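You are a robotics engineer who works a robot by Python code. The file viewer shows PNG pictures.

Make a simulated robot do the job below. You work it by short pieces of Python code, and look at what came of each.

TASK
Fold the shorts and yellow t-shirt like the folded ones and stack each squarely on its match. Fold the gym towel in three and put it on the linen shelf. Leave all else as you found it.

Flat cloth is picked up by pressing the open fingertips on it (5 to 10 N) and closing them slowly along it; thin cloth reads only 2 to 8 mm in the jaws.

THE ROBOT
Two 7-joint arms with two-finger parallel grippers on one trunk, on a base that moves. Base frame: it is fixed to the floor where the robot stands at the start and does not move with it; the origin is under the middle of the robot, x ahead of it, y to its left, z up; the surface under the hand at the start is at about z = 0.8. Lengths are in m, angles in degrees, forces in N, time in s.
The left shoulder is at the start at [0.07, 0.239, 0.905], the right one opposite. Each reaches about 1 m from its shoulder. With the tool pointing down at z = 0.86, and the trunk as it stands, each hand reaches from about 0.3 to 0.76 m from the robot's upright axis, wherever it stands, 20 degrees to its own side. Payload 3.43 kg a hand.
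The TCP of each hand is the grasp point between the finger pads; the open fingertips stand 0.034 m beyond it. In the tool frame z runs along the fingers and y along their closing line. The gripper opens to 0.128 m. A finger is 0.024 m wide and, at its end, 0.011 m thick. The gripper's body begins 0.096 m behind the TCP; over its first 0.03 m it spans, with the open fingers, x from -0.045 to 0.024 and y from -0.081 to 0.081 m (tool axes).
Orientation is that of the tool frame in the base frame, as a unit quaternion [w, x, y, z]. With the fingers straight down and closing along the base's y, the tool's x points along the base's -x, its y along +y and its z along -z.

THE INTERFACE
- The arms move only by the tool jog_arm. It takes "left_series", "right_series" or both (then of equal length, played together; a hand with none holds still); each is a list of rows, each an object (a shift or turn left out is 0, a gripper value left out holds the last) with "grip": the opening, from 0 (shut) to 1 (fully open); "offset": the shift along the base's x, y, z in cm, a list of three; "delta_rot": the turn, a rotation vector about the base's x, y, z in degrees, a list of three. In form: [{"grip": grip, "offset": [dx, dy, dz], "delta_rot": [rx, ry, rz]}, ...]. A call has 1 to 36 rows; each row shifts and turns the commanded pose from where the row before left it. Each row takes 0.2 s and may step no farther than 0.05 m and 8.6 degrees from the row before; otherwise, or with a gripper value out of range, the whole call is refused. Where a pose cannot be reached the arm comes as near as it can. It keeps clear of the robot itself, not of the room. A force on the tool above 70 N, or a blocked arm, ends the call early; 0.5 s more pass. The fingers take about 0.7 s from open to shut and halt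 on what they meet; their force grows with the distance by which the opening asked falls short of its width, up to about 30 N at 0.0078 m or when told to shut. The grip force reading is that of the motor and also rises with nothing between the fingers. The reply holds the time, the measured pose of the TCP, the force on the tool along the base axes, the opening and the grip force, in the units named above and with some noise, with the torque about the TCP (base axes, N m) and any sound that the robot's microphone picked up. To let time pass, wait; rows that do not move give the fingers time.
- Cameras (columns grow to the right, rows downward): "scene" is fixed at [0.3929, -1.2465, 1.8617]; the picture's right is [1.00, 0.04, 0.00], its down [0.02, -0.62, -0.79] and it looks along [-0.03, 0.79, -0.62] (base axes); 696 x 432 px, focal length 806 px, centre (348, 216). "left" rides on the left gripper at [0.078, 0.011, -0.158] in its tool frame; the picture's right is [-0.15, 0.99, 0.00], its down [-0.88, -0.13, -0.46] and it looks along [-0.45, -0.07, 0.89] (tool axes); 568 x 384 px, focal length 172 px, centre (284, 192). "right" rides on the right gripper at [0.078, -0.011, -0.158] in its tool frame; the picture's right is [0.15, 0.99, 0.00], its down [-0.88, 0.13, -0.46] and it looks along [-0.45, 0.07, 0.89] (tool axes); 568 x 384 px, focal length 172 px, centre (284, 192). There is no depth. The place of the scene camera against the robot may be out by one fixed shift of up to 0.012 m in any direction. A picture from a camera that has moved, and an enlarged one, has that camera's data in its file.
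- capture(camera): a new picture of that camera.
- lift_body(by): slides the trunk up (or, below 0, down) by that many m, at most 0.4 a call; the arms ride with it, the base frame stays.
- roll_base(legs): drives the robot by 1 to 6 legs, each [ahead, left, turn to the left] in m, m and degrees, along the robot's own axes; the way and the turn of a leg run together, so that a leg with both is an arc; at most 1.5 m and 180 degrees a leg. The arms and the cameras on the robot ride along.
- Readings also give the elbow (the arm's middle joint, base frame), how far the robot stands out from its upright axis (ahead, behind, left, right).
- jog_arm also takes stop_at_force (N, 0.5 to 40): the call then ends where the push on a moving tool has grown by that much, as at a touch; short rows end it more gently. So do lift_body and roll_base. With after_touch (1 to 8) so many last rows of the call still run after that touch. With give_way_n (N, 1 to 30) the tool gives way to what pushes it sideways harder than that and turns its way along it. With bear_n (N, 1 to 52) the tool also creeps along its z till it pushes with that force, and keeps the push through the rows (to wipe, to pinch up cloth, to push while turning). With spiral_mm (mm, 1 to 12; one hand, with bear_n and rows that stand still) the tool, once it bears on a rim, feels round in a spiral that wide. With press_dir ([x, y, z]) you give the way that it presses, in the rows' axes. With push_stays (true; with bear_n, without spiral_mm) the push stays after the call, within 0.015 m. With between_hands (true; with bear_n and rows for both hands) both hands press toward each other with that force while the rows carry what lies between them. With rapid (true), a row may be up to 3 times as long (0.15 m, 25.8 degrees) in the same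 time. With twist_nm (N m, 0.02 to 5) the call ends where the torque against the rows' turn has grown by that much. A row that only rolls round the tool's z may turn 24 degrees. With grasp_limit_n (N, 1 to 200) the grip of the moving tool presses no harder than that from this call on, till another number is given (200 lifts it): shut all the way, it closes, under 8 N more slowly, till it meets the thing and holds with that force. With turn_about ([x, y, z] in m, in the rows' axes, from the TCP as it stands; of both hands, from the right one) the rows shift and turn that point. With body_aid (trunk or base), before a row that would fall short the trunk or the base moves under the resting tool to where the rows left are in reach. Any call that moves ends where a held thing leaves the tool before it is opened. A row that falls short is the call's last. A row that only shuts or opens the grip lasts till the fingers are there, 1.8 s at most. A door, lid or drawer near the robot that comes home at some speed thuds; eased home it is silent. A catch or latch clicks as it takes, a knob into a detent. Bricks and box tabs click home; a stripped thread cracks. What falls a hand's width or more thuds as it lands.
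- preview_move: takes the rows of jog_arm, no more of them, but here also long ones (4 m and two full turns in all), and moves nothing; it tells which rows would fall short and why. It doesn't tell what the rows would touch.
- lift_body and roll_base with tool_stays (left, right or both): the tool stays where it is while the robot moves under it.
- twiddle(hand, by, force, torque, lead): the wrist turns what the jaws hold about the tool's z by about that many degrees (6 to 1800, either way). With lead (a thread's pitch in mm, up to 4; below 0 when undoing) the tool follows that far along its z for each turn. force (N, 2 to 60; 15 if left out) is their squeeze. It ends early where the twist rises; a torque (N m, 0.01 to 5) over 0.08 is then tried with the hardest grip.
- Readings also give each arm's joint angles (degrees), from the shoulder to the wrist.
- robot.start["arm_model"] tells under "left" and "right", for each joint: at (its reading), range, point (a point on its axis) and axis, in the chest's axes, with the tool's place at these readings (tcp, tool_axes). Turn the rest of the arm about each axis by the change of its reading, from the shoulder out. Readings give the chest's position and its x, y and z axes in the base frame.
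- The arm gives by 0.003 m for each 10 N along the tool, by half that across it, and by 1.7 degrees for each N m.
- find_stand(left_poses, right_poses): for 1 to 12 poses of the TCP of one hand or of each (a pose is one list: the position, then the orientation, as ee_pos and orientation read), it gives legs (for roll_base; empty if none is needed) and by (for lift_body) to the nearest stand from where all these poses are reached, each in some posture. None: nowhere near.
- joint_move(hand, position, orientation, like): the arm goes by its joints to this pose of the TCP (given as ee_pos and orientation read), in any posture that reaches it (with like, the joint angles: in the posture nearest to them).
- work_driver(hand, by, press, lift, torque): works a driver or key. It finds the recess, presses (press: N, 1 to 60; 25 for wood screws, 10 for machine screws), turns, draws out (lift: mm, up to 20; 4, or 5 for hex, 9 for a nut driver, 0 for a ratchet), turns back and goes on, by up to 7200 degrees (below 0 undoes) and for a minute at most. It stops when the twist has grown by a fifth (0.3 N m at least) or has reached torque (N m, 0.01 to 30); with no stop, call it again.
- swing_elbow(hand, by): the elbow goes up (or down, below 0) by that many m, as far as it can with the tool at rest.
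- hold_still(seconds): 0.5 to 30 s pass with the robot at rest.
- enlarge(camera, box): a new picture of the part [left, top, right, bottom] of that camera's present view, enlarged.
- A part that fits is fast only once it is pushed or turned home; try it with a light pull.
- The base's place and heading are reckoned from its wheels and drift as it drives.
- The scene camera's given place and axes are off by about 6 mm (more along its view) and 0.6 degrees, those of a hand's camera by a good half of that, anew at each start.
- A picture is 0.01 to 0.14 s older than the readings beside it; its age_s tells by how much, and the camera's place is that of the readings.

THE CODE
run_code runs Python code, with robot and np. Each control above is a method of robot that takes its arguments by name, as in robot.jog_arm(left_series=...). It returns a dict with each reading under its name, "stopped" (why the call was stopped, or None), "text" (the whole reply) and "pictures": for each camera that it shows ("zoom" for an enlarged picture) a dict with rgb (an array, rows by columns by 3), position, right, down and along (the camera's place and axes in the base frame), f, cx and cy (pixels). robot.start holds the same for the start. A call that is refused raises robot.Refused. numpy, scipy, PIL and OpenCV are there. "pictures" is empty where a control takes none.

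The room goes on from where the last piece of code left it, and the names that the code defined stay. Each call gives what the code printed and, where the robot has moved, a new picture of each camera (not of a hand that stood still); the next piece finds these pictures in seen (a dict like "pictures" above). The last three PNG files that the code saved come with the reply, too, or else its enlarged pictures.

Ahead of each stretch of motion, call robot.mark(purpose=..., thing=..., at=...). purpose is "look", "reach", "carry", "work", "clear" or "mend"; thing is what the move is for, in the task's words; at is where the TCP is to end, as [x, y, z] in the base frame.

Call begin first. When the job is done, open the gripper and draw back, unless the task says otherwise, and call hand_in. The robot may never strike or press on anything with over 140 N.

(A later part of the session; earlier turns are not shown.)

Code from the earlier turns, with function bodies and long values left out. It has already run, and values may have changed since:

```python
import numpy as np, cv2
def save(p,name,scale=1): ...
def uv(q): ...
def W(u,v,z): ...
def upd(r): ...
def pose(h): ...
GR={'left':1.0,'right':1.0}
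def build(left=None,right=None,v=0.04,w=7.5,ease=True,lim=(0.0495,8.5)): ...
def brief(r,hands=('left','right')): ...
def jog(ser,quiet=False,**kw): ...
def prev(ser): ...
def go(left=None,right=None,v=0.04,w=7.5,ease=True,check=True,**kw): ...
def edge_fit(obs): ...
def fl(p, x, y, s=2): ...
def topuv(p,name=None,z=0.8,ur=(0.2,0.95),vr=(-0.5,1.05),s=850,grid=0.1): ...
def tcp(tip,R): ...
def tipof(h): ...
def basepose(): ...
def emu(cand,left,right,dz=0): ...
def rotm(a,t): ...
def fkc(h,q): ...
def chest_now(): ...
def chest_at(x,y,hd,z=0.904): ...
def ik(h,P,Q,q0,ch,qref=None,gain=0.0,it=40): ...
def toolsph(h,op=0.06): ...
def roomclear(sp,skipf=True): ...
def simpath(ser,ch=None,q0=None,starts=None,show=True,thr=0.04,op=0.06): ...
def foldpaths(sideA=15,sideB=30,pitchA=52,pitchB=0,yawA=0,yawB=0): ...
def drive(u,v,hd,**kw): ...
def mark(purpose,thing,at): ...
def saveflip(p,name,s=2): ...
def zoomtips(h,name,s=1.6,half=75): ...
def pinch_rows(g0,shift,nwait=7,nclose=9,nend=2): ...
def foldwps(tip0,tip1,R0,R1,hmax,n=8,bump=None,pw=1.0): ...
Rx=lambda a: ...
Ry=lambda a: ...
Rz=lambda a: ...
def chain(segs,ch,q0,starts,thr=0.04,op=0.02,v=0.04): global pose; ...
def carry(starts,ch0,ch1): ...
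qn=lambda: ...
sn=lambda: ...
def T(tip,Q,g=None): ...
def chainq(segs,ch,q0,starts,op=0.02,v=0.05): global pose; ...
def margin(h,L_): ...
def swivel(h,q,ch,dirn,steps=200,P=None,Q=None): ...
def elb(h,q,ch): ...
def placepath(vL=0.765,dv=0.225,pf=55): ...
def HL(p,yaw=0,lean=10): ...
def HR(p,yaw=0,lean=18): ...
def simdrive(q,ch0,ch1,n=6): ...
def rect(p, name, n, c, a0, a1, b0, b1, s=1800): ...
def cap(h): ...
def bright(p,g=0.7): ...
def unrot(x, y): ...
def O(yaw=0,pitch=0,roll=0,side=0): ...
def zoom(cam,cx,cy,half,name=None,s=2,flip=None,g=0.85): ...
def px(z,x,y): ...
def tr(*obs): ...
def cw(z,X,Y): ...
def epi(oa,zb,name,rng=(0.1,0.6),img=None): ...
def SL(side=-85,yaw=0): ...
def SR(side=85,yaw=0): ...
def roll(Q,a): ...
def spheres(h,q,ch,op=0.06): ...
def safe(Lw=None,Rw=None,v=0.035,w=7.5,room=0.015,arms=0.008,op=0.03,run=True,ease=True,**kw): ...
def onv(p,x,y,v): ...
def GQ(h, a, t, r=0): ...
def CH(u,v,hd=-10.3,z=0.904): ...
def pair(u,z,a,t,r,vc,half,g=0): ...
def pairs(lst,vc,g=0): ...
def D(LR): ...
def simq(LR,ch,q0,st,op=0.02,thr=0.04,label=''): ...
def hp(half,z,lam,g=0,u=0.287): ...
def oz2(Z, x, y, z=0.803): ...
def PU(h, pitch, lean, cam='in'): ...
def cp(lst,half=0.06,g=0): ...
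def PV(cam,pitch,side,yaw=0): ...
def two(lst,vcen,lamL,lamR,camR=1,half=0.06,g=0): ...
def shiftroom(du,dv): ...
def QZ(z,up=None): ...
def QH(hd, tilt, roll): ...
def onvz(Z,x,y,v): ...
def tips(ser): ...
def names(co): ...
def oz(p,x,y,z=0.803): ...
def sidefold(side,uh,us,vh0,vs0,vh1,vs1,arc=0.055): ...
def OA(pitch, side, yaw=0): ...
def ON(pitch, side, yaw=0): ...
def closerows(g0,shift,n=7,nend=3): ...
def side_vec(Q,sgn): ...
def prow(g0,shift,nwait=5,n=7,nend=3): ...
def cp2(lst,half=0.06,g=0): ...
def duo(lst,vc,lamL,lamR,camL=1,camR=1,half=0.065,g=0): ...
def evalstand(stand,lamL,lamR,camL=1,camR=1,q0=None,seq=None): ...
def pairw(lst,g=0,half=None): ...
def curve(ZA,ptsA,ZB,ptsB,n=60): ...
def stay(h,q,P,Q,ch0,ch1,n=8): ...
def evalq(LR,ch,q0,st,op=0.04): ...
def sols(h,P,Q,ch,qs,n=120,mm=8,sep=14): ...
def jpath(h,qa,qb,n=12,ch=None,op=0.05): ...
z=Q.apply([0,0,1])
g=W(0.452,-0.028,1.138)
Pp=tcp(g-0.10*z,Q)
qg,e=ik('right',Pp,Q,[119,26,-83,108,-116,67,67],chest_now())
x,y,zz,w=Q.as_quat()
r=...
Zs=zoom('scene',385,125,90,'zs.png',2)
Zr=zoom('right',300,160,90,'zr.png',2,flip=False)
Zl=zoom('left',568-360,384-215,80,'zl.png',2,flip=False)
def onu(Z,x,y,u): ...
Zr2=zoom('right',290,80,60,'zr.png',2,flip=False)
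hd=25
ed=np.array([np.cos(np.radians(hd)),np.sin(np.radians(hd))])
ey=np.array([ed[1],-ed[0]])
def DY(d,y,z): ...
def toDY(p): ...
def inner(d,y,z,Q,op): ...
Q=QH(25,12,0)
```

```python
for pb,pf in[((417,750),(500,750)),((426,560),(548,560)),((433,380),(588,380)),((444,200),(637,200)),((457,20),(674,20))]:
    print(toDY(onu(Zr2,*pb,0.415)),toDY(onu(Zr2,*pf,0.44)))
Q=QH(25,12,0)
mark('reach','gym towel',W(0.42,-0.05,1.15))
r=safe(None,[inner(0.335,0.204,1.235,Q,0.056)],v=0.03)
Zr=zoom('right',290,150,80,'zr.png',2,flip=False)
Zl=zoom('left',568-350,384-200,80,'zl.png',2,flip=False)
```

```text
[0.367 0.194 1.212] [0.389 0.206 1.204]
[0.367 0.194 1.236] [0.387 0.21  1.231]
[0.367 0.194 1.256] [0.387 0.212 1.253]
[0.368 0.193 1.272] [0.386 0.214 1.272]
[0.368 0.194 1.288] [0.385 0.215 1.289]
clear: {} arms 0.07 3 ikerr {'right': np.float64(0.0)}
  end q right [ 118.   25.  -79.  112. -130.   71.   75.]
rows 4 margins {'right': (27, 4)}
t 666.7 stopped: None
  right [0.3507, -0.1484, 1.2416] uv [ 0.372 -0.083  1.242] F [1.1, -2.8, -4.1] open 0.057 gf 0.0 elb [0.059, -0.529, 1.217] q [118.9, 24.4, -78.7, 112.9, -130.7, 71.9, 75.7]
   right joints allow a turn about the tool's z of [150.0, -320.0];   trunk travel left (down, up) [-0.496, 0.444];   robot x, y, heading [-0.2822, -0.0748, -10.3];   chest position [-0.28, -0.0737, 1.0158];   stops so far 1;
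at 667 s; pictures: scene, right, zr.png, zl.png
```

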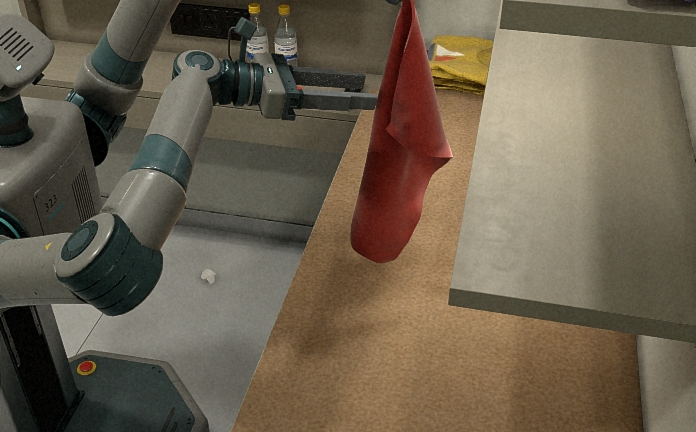

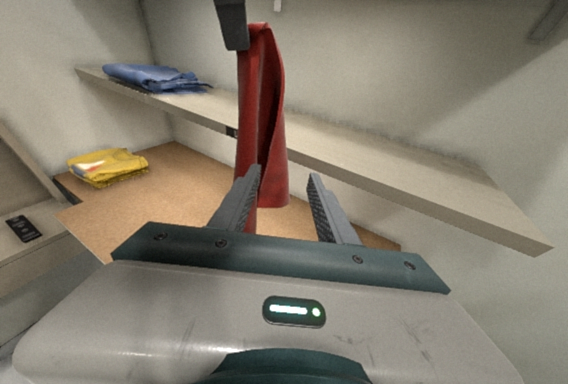

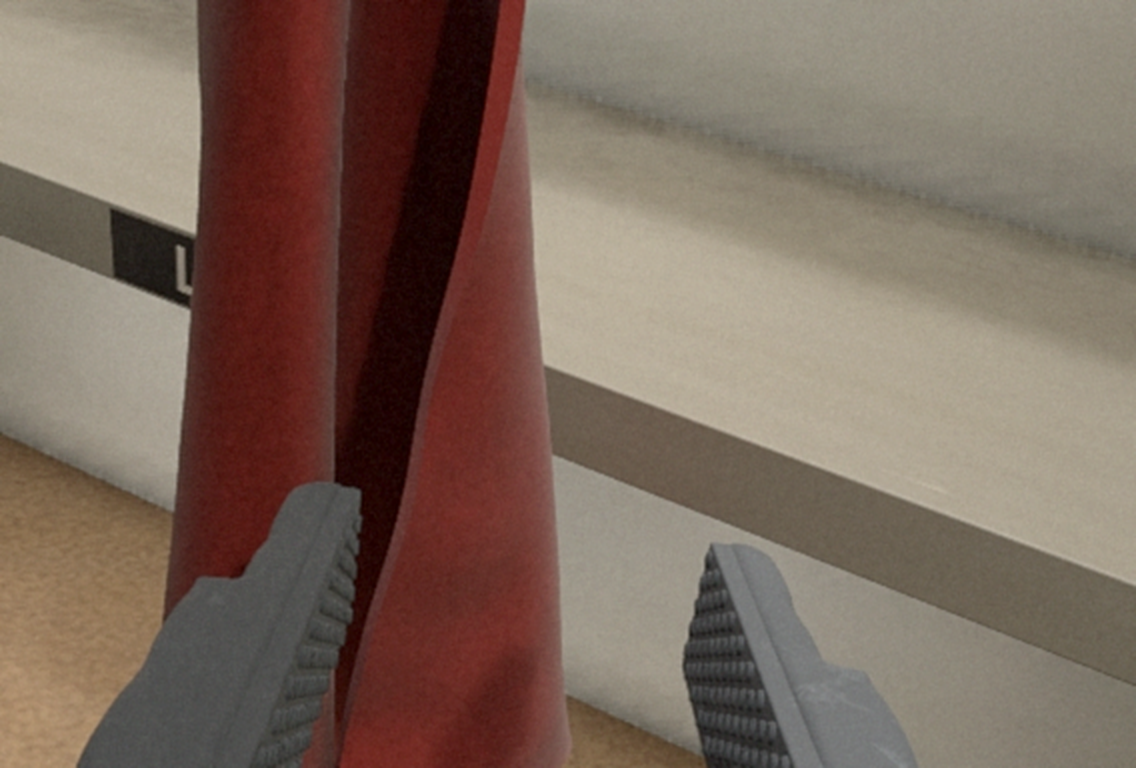

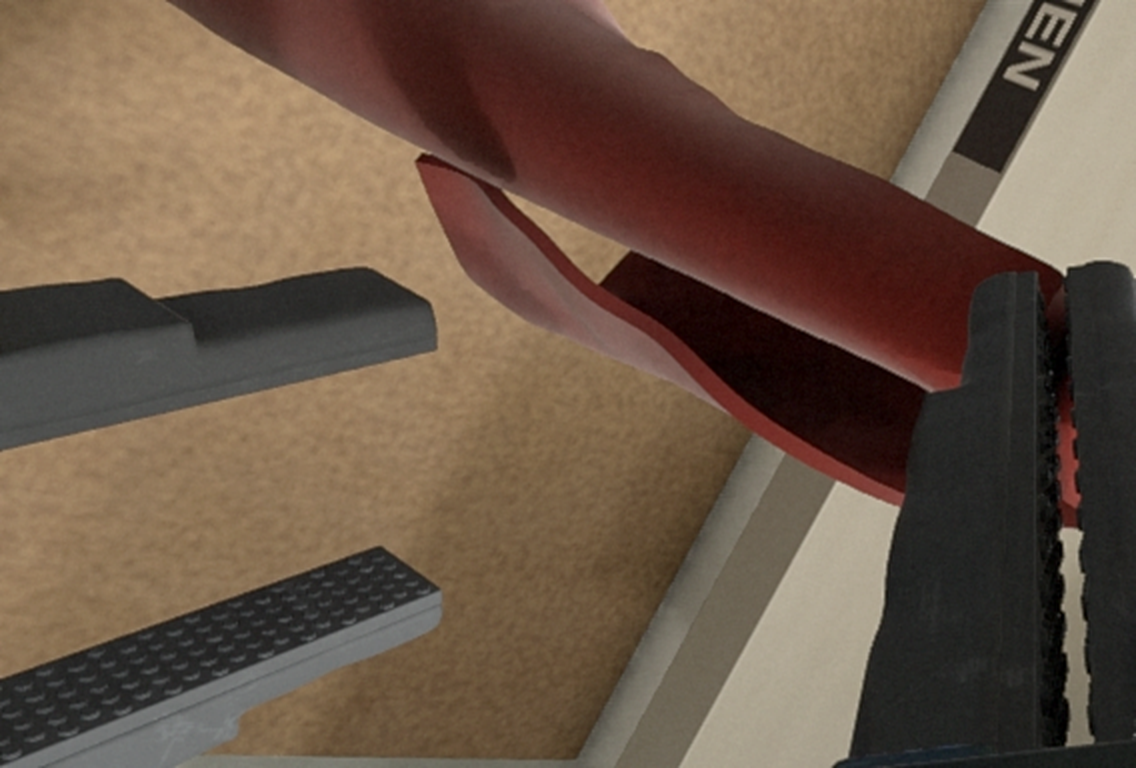

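```python
Q=QH(25,12,0);Q2=QH(17,14,0)
r=safe(None,[inner(0.385,0.204,1.238,Q,0.056),inner(0.412,0.204,1.225,Q,0.056),inner(0.412,0.208,1.19,Q,0.056),inner(0.410,0.216,1.147,Q2,0.056)],v=0.016)
Zr=zoom('right',290,170,80,'zr.png',2,flip=False)
Zl=zoom('left',568-345,384-205,60,'zl.png',2,flip=False)
Zs=zoom('scene',390,130,70,'zs.png',2)
```

```text
clear: {} arms 0.034 4 ikerr {'right': np.float64(0.0)}
  end q right [ 111.   18.  -85.  106. -141.   75.   81.]
rows 11 margins {'right': (23, 5)}
t 669.5 stopped: None
  right [0.4218, -0.1363, 1.1553] uv [ 0.439 -0.059  1.155] F [1.7, -2.7, -3.2] open 0.057 gf 0.0 elb [0.104, -0.487, 1.176] q [112.1, 17.6, -85.4, 106.6, -141.0, 75.2, 81.5]
   right joints allow a turn about the tool's z of [130.0, -310.0];   trunk travel left (down, up) [-0.496, 0.444];   robot x, y, heading [-0.2822, -0.0748, -10.3];   chest position [-0.2799, -0.0734, 1.0156];   stops so far 1;
at 671 s; pictures: scene, right, zr.png, zl.png, zs.png
```

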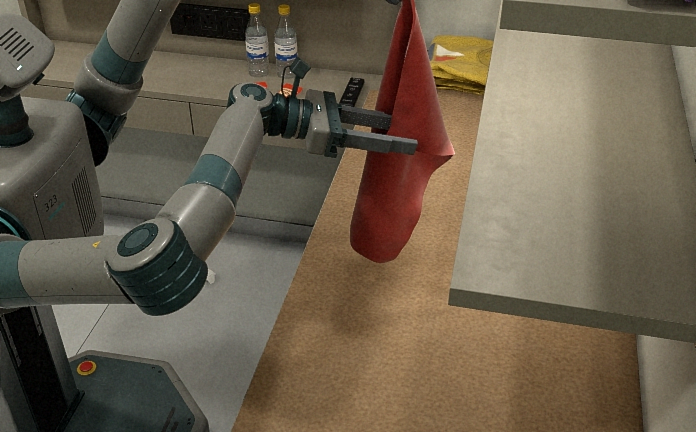

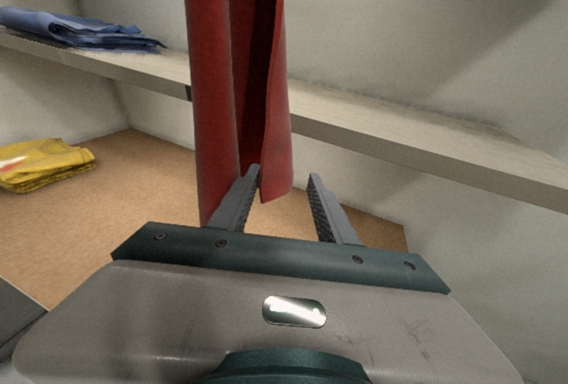

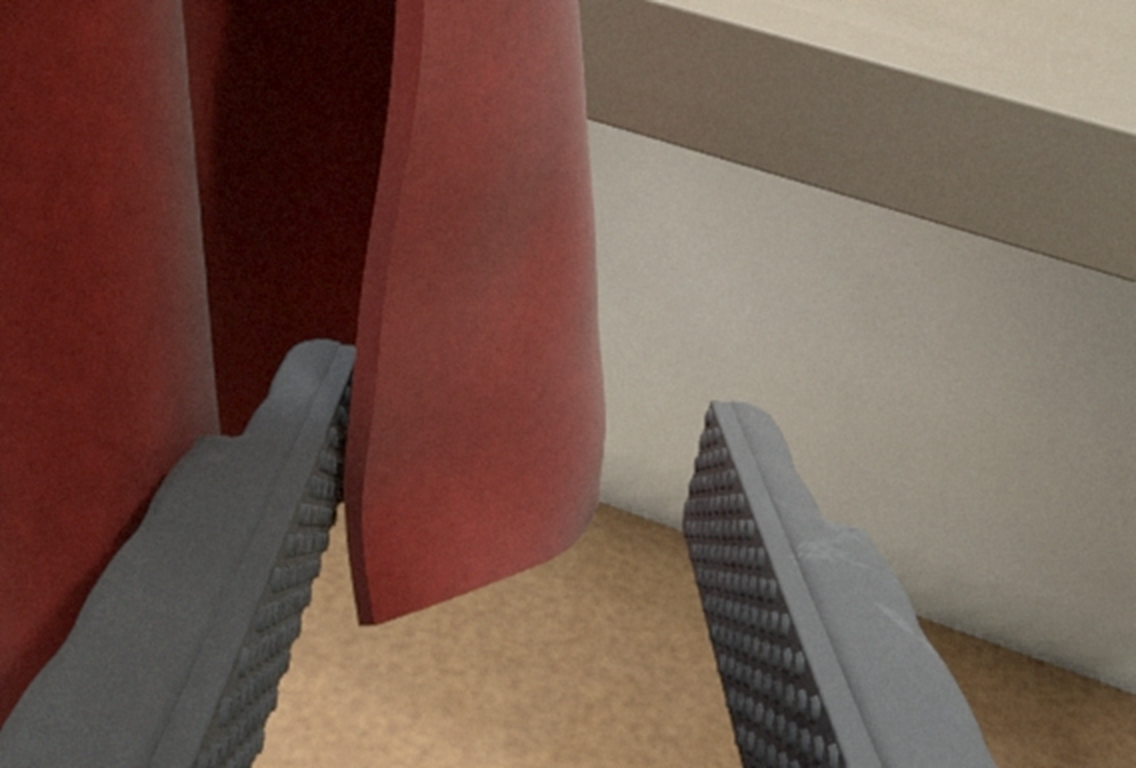

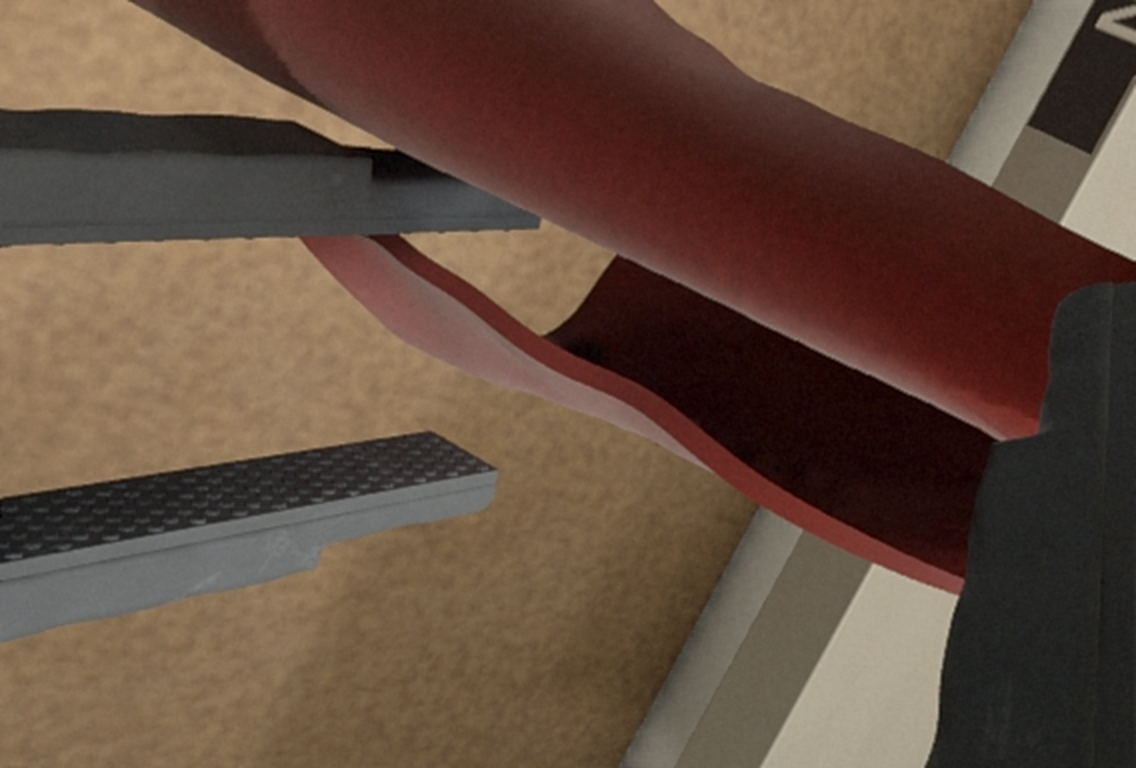

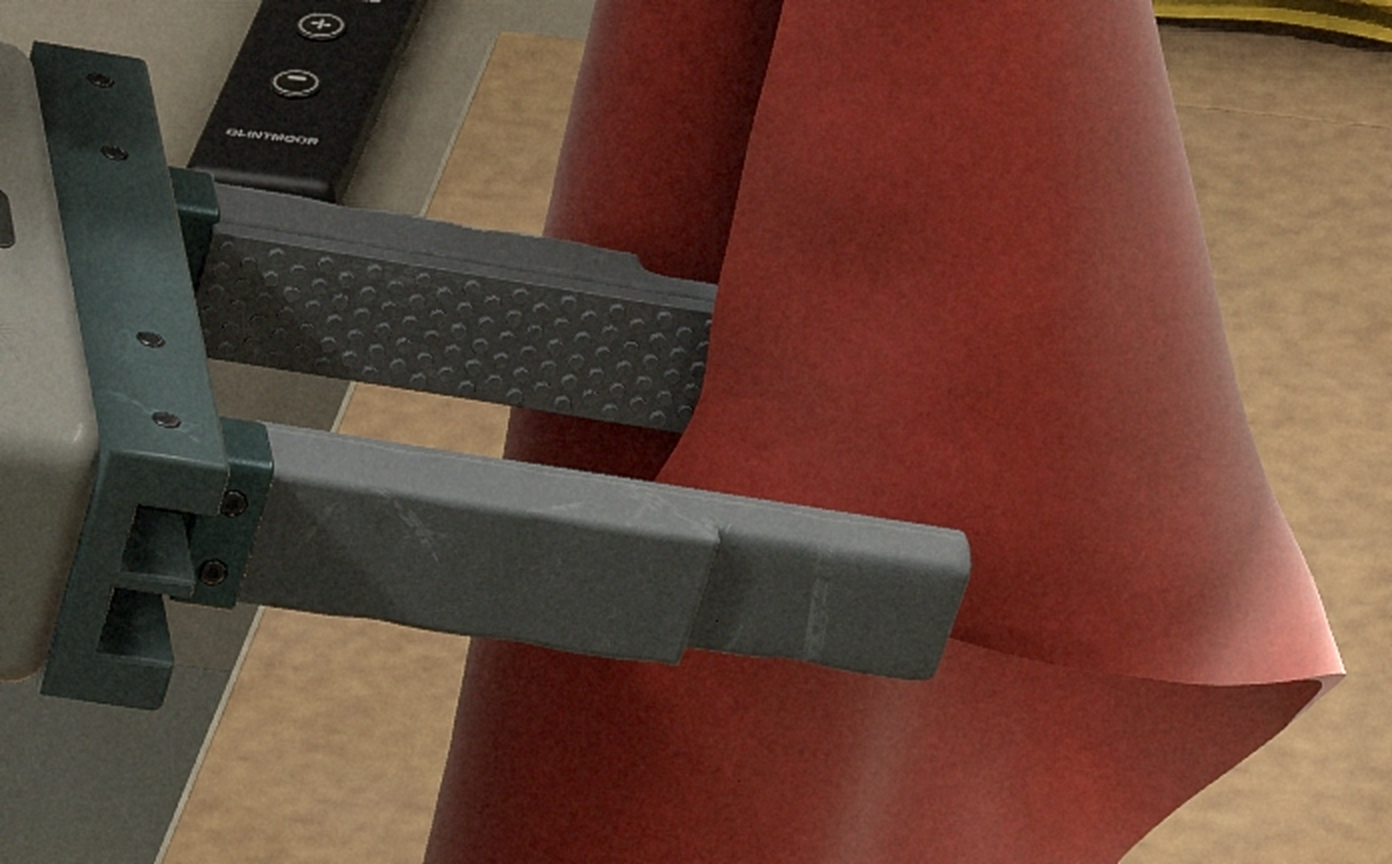

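```python
P,Q=pose('right')
mark('work','gym towel',P)
sh=-0.014*Q.apply([0,1,0])+0.003*Q.apply([0,0,1])
rows=[{'offset':[0,0,-0.4]},{'offset':[0,0,-0.4]}]+closerows(GR['right'],sh,7,3)
r=jog({'right_series':rows})
Zr=zoom('right',290,170,80,'zr.png',2,flip=False)
Zl=zoom('left',568-345,384-205,60,'zl.png',2,flip=False)
Zs=zoom('scene',390,130,70,'zs.png',2)
```

```text
t 673.6 stopped: None
  right [0.4235, -0.1224, 1.1468] uv [ 0.439 -0.045  1.147] F [1.5, -3.6, -3.5] open 0.0032 gf 25.2 elb [0.111, -0.475, 1.172] q [111.4, 15.8, -85.5, 105.9, -141.8, 76.0, 82.2]
   right joints allow a turn about the tool's z of [120.0, -320.0];   trunk travel left (down, up) [-0.496, 0.444];   robot x, y, heading [-0.2822, -0.0748, -10.3];   chest position [-0.2798, -0.0734, 1.0156];   stops so far 1;
at 674 s; pictures: scene, right, zr.png, zl.png, zs.png
```

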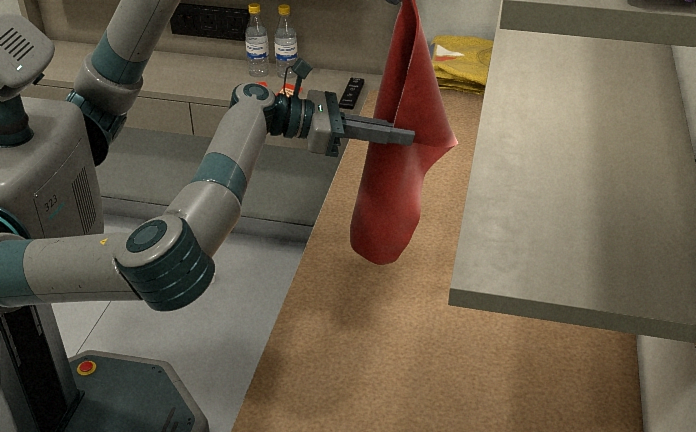

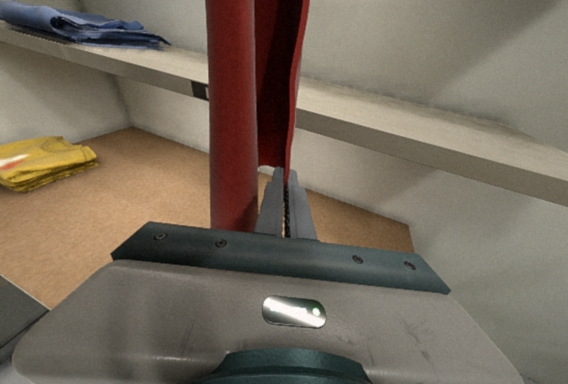

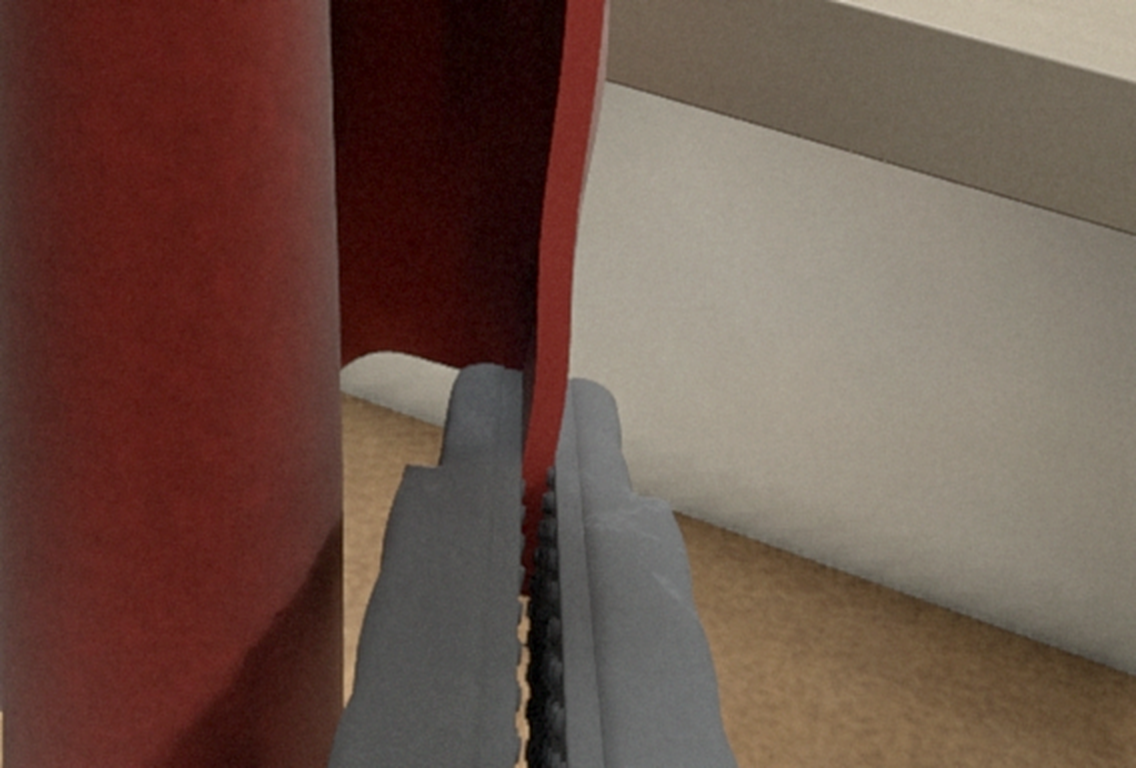

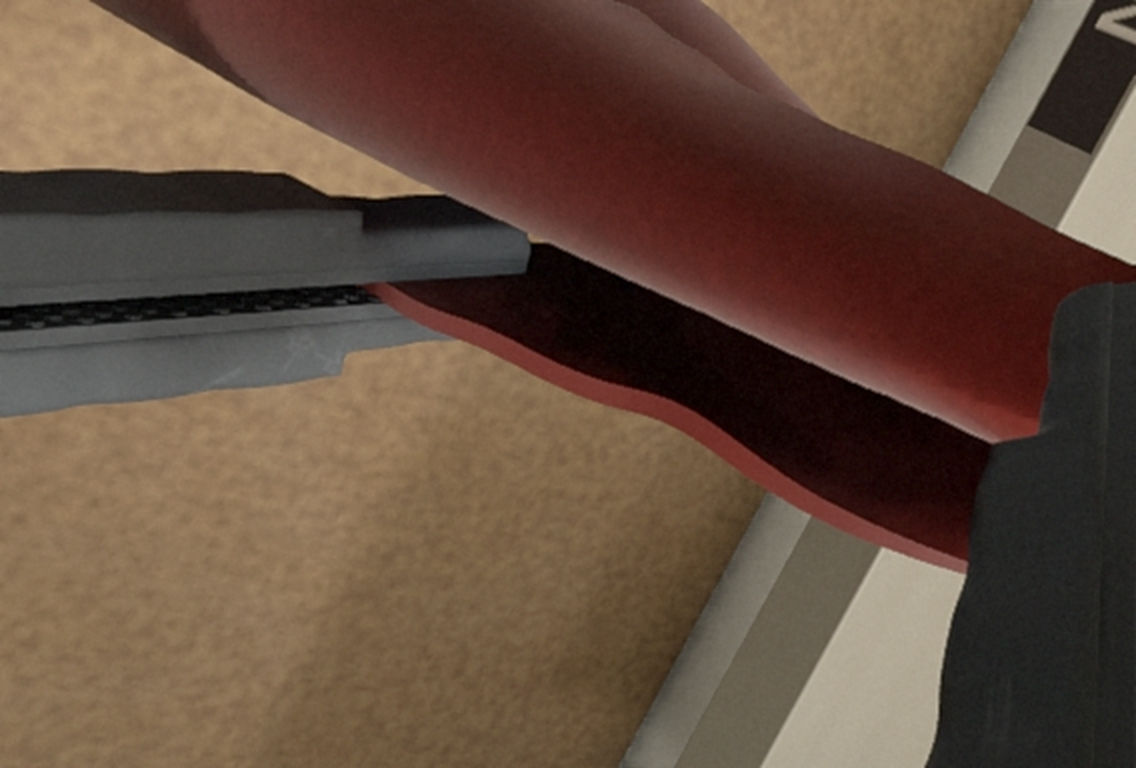

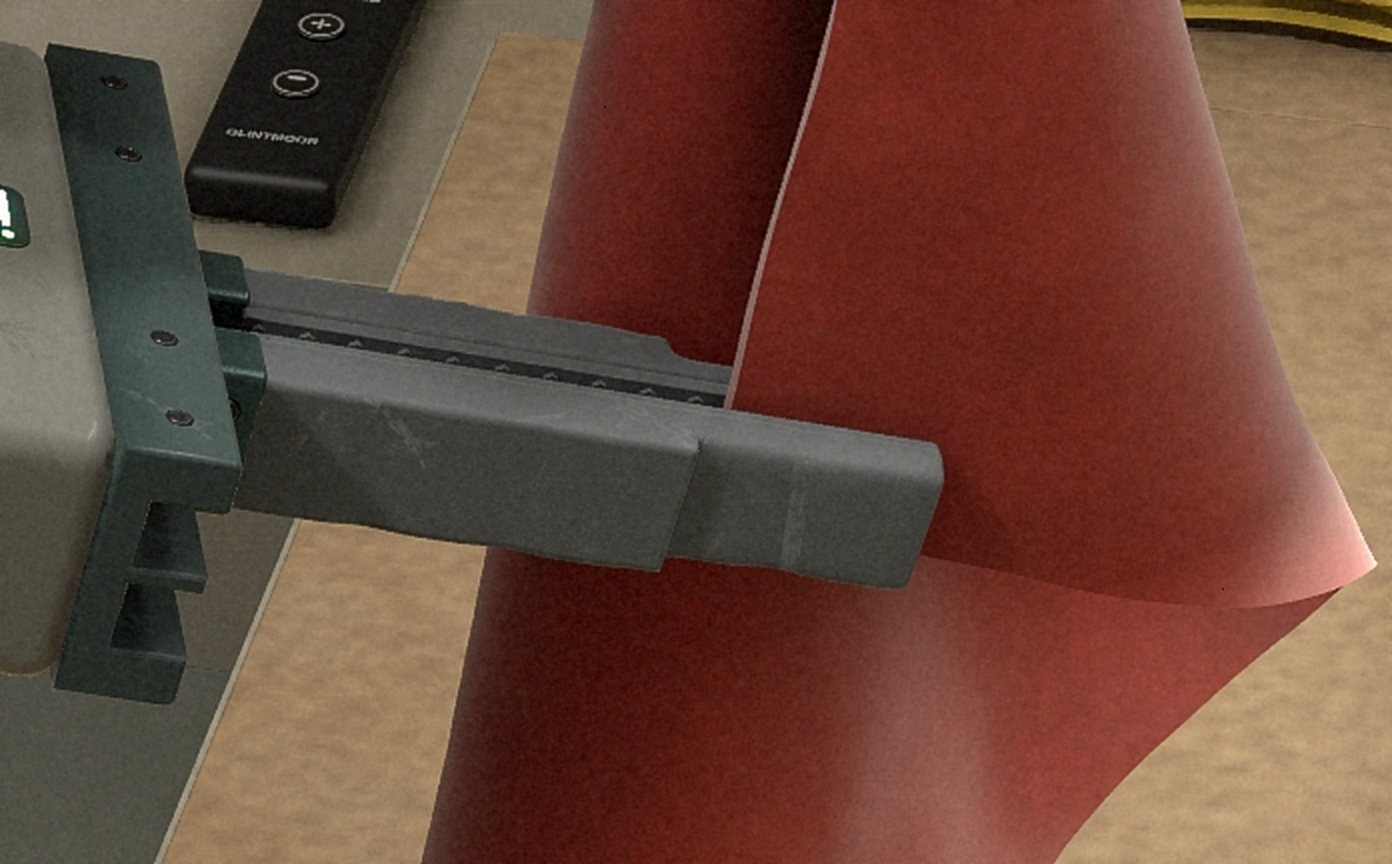

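```python
print(uv(tipof('left')),uv(tipof('right')),np.linalg.norm(tipof('left')-tipof('right')))
vc=-0.10
Lw=[T(W(0.44,0.02,1.35),PV(1,44,-18,32),0),T(W(0.46,0.015,1.33),PV(1,47,-18,12),0),T(W(0.47,vc+0.11,1.31),PV(1,50,-18,0),0)]
Rw=[T(W(0.455,-0.11,1.185),QH(17,22,-35),0),T(W(0.46,-0.185,1.26),PV(1,55,25,0),0),T(W(0.47,vc-0.11,1.31),PV(1,50,10,0),0)]
for a,b in zip(Lw,Rw): print(np.linalg.norm(a[0]+0.034*a[1].apply([0,0,1])-b[0]-0.034*b[1].apply([0,0,1])).round(3),uv(b[1].apply([1,0,0])).round(2),uv(b[1].apply([0,0,1])).round(2))
ch=chest_now()
q1,s1=simq((Lw,Rw),ch,qn(),sn(),label='spread')
q2,s2=simq(two([(0.50,1.27,50),(0.46,1.2,48),(0.37,1.1,45)],vc,-18,10,1,0.12),ch,q1,s1,label='a')
q3,s3=simq(two([(0.44,1.04,40),(0.51,0.96,35)],vc,-18,10,1,0.12),ch,q2,s2,label='b')
q4,s4=simq(two([(0.45,0.89,40),(0.385,0.835,45)],vc,-18,10,1,0.12),ch,q3,s3,label='c')
```

```text
[0.43  0.022 1.354] [ 0.47  -0.035  1.138] 0.2270703722863647
0.211 [0.13 0.64 0.76] [ 0.89  0.27 -0.37]
0.212 [-0.35  0.91  0.24] [ 0.74  0.42 -0.52]
0.22 [-0.13  0.98  0.11] [ 0.75  0.17 -0.63]
spread | l n15 e0.000 mg(6, 7) j5 q[142, 28, -106, 73, -69, 65, 129] el[-0.0, 0.3, 1.32] | r n15 e0.000 mg(24, 5) j13 q[137, 22, -93, 71, -85, 77, -42] el[0.17, -0.47, 1.31] arms0.07 {}
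a | l n7 e0.000 mg(14, 7) j10 q[143, 44, -116, 116, -86, 53, 158] el[-0.06, 0.39, 1.27] | r n7 e0.000 mg(29, 4) j10 q[132, 36, -99, 115, -94, 72, -11] el[0.18, -0.56, 1.26] arms0.16 {}
b | l n6 e0.000 mg(15, 7) j5 q[123, 35, -118, 93, -81, 46, 142] el[0.06, 0.36, 1.2] | r n6 e0.000 mg(31, 4) j5 q[115, 29, -104, 92, -95, 62, -27] el[0.25, -0.5, 1.18] arms0.17 {}
c | l n5 e0.000 mg(6, 7) j21 q[79, 49, -77, 129, -131, 70, 165] el[0.03, 0.43, 0.97] | r n5 e0.000 mg(16, 4) j10 q[109, 36, -112, 128, -133, 67, 12] el[0.26, -0.55, 1.12] arms0.17 {}
at 674 s; pictures: none, as the robot has not moved
```

```python
mark('work','gym towel',W(0.47,vc,1.31))
r=safe(Lw,Rw,v=0.025,w=6)
Zs=zoom('scene',420,140,150,'zs.png',2)
save(bright(cap('right'),0.85),'r.png',2);save(bright(cap('left'),0.85),'l.png',2)
```

```text
clear: {} arms 0.071 6 ikerr {'left': np.float64(0.0), 'right': np.float64(0.0)}
  end q left [ 143.   28. -107.   73.  -68.   65.  128.]
  end q right [137.  22. -93.  71. -85.  77. -42.]
rows 18 margins {'left': (6, 7), 'right': (24, 5)}
t 678.7 stopped: None
  left [0.4419, -0.0603, 1.3307] uv [0.446 0.02  1.331] F [0.4, 0.3, 0.1] open 0.0035 gf 30.3 elb [0.106, 0.285, 1.315] q [141.2, 29.4, -102.1, 73.7, -72.0, 66.8, 130.1]
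  right [0.3983, -0.2915, 1.3312] uv [ 0.444 -0.216  1.331] F [1.3, -1.3, -2.8] open 0.0032 gf 25.9 elb [-0.003, -0.5, 1.312] q [136.4, 22.0, -91.5, 71.7, -86.0, 78.2, -41.1]
   left joints allow a turn about the tool's z of [300.0, -60.0];   right joints allow a turn about the tool's z of [210.0, -130.0];   trunk travel left (down, up) [-0.496, 0.444];   robot x, y, heading [-0.2822, -0.0748, -10.3];   chest position [-0.28, -0.0732, 1.0154];   stops so far 1;
at 680 s; pictures: scene, right, left, zs.png, r.png, l.png
```

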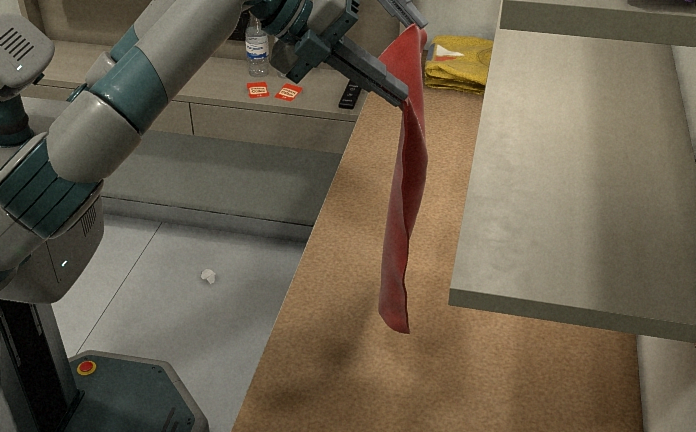

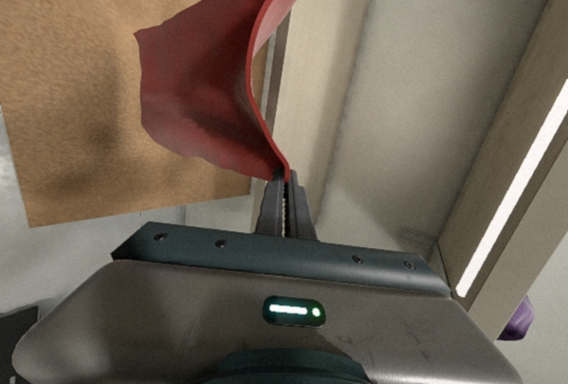

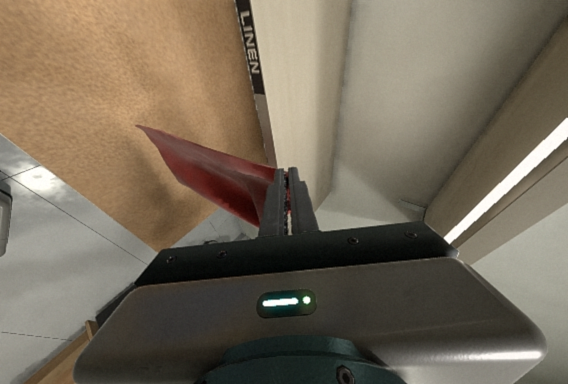

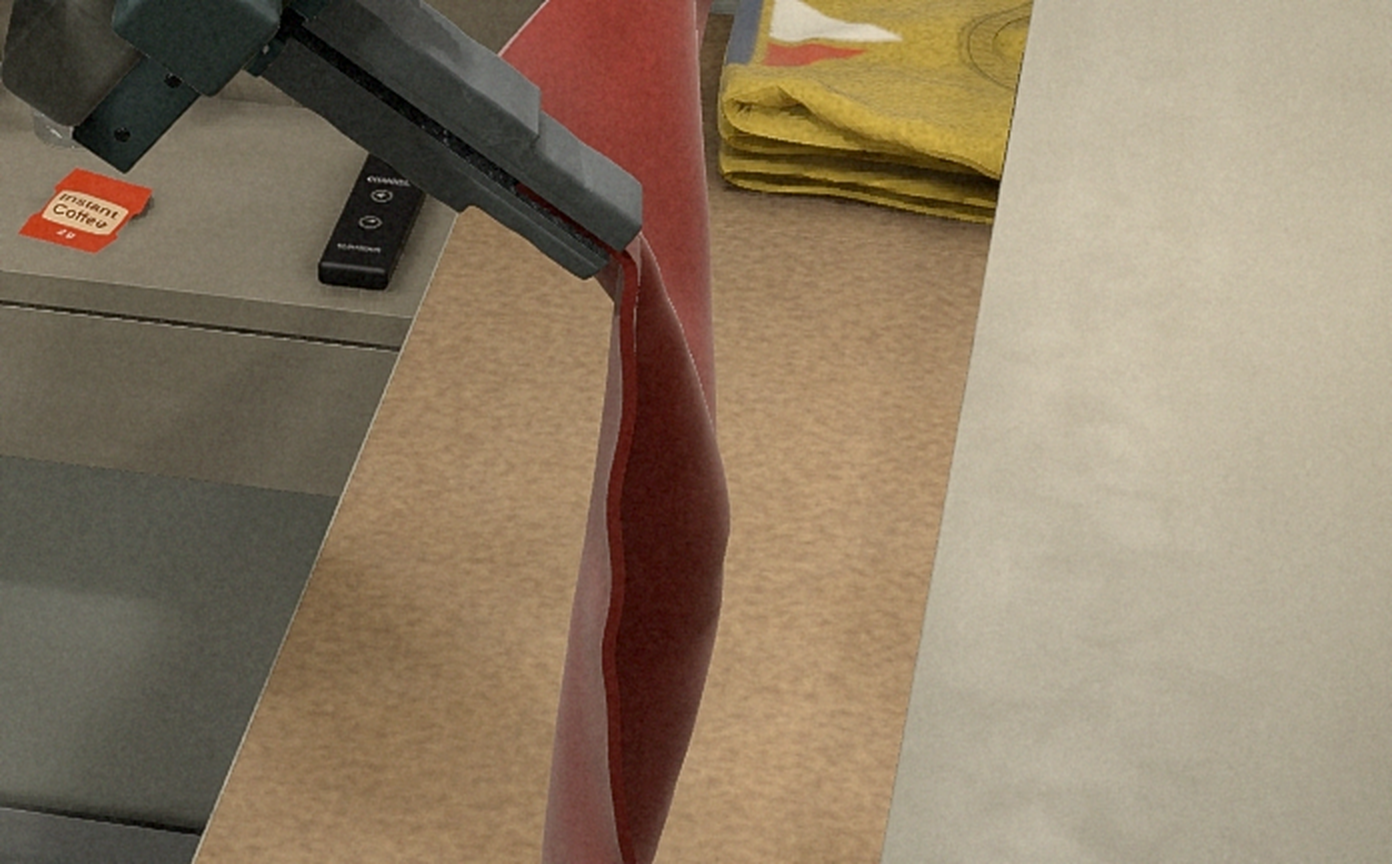

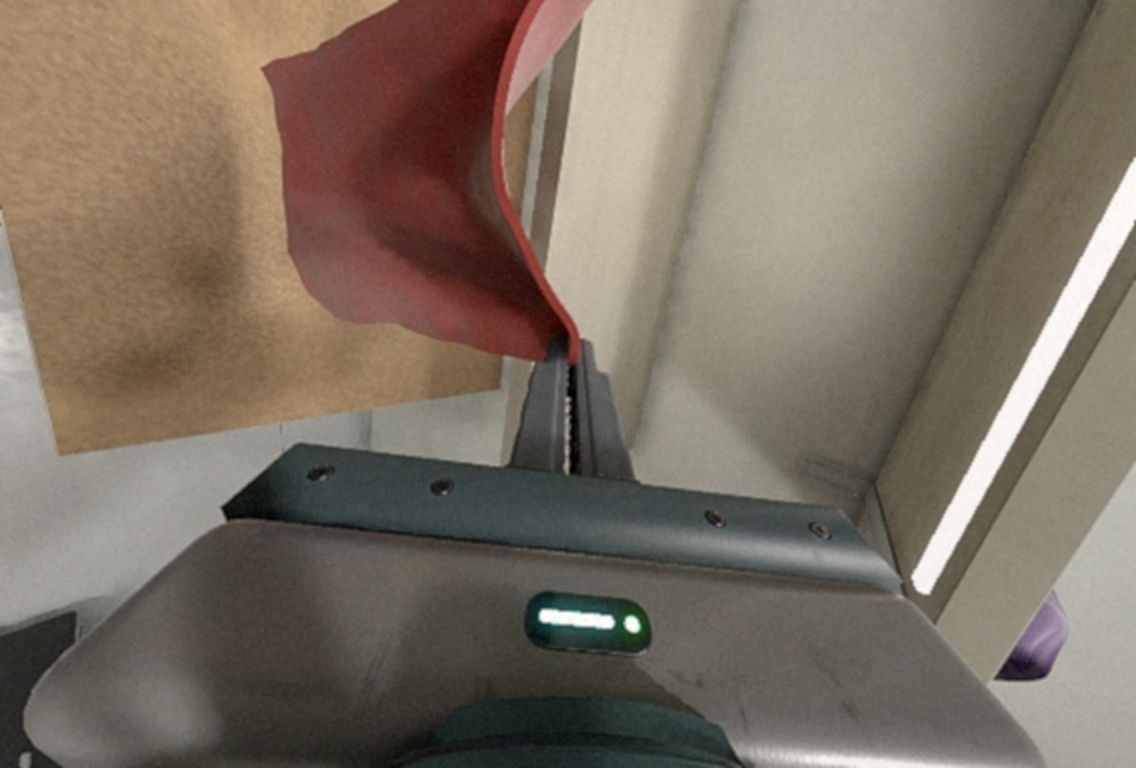

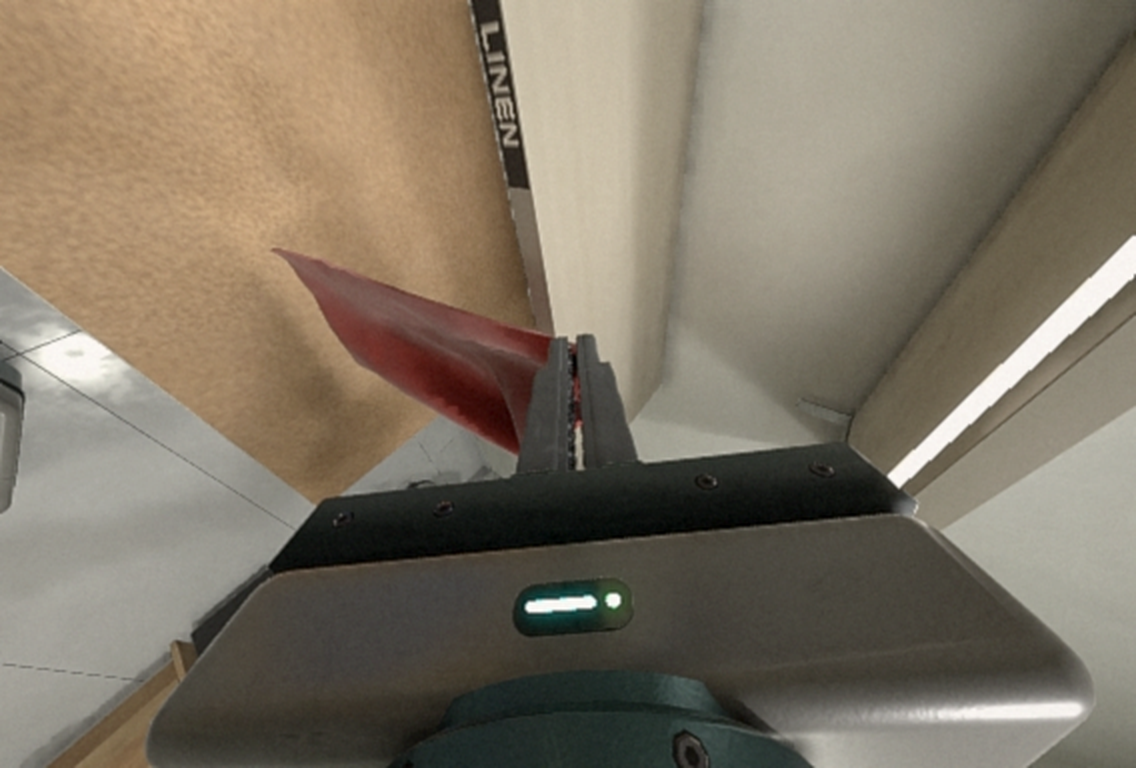

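```python
Zs=zoom('scene',400,50,70,'zs.png',2)
Zs2=zoom('scene',400,270,110,'zs2.png',2)
Zr=zoom('right',220,90,130,'zr.png',2,flip=False)
```

```text
at 683 s; pictures: zs.png, zs2.png, zr.png
```

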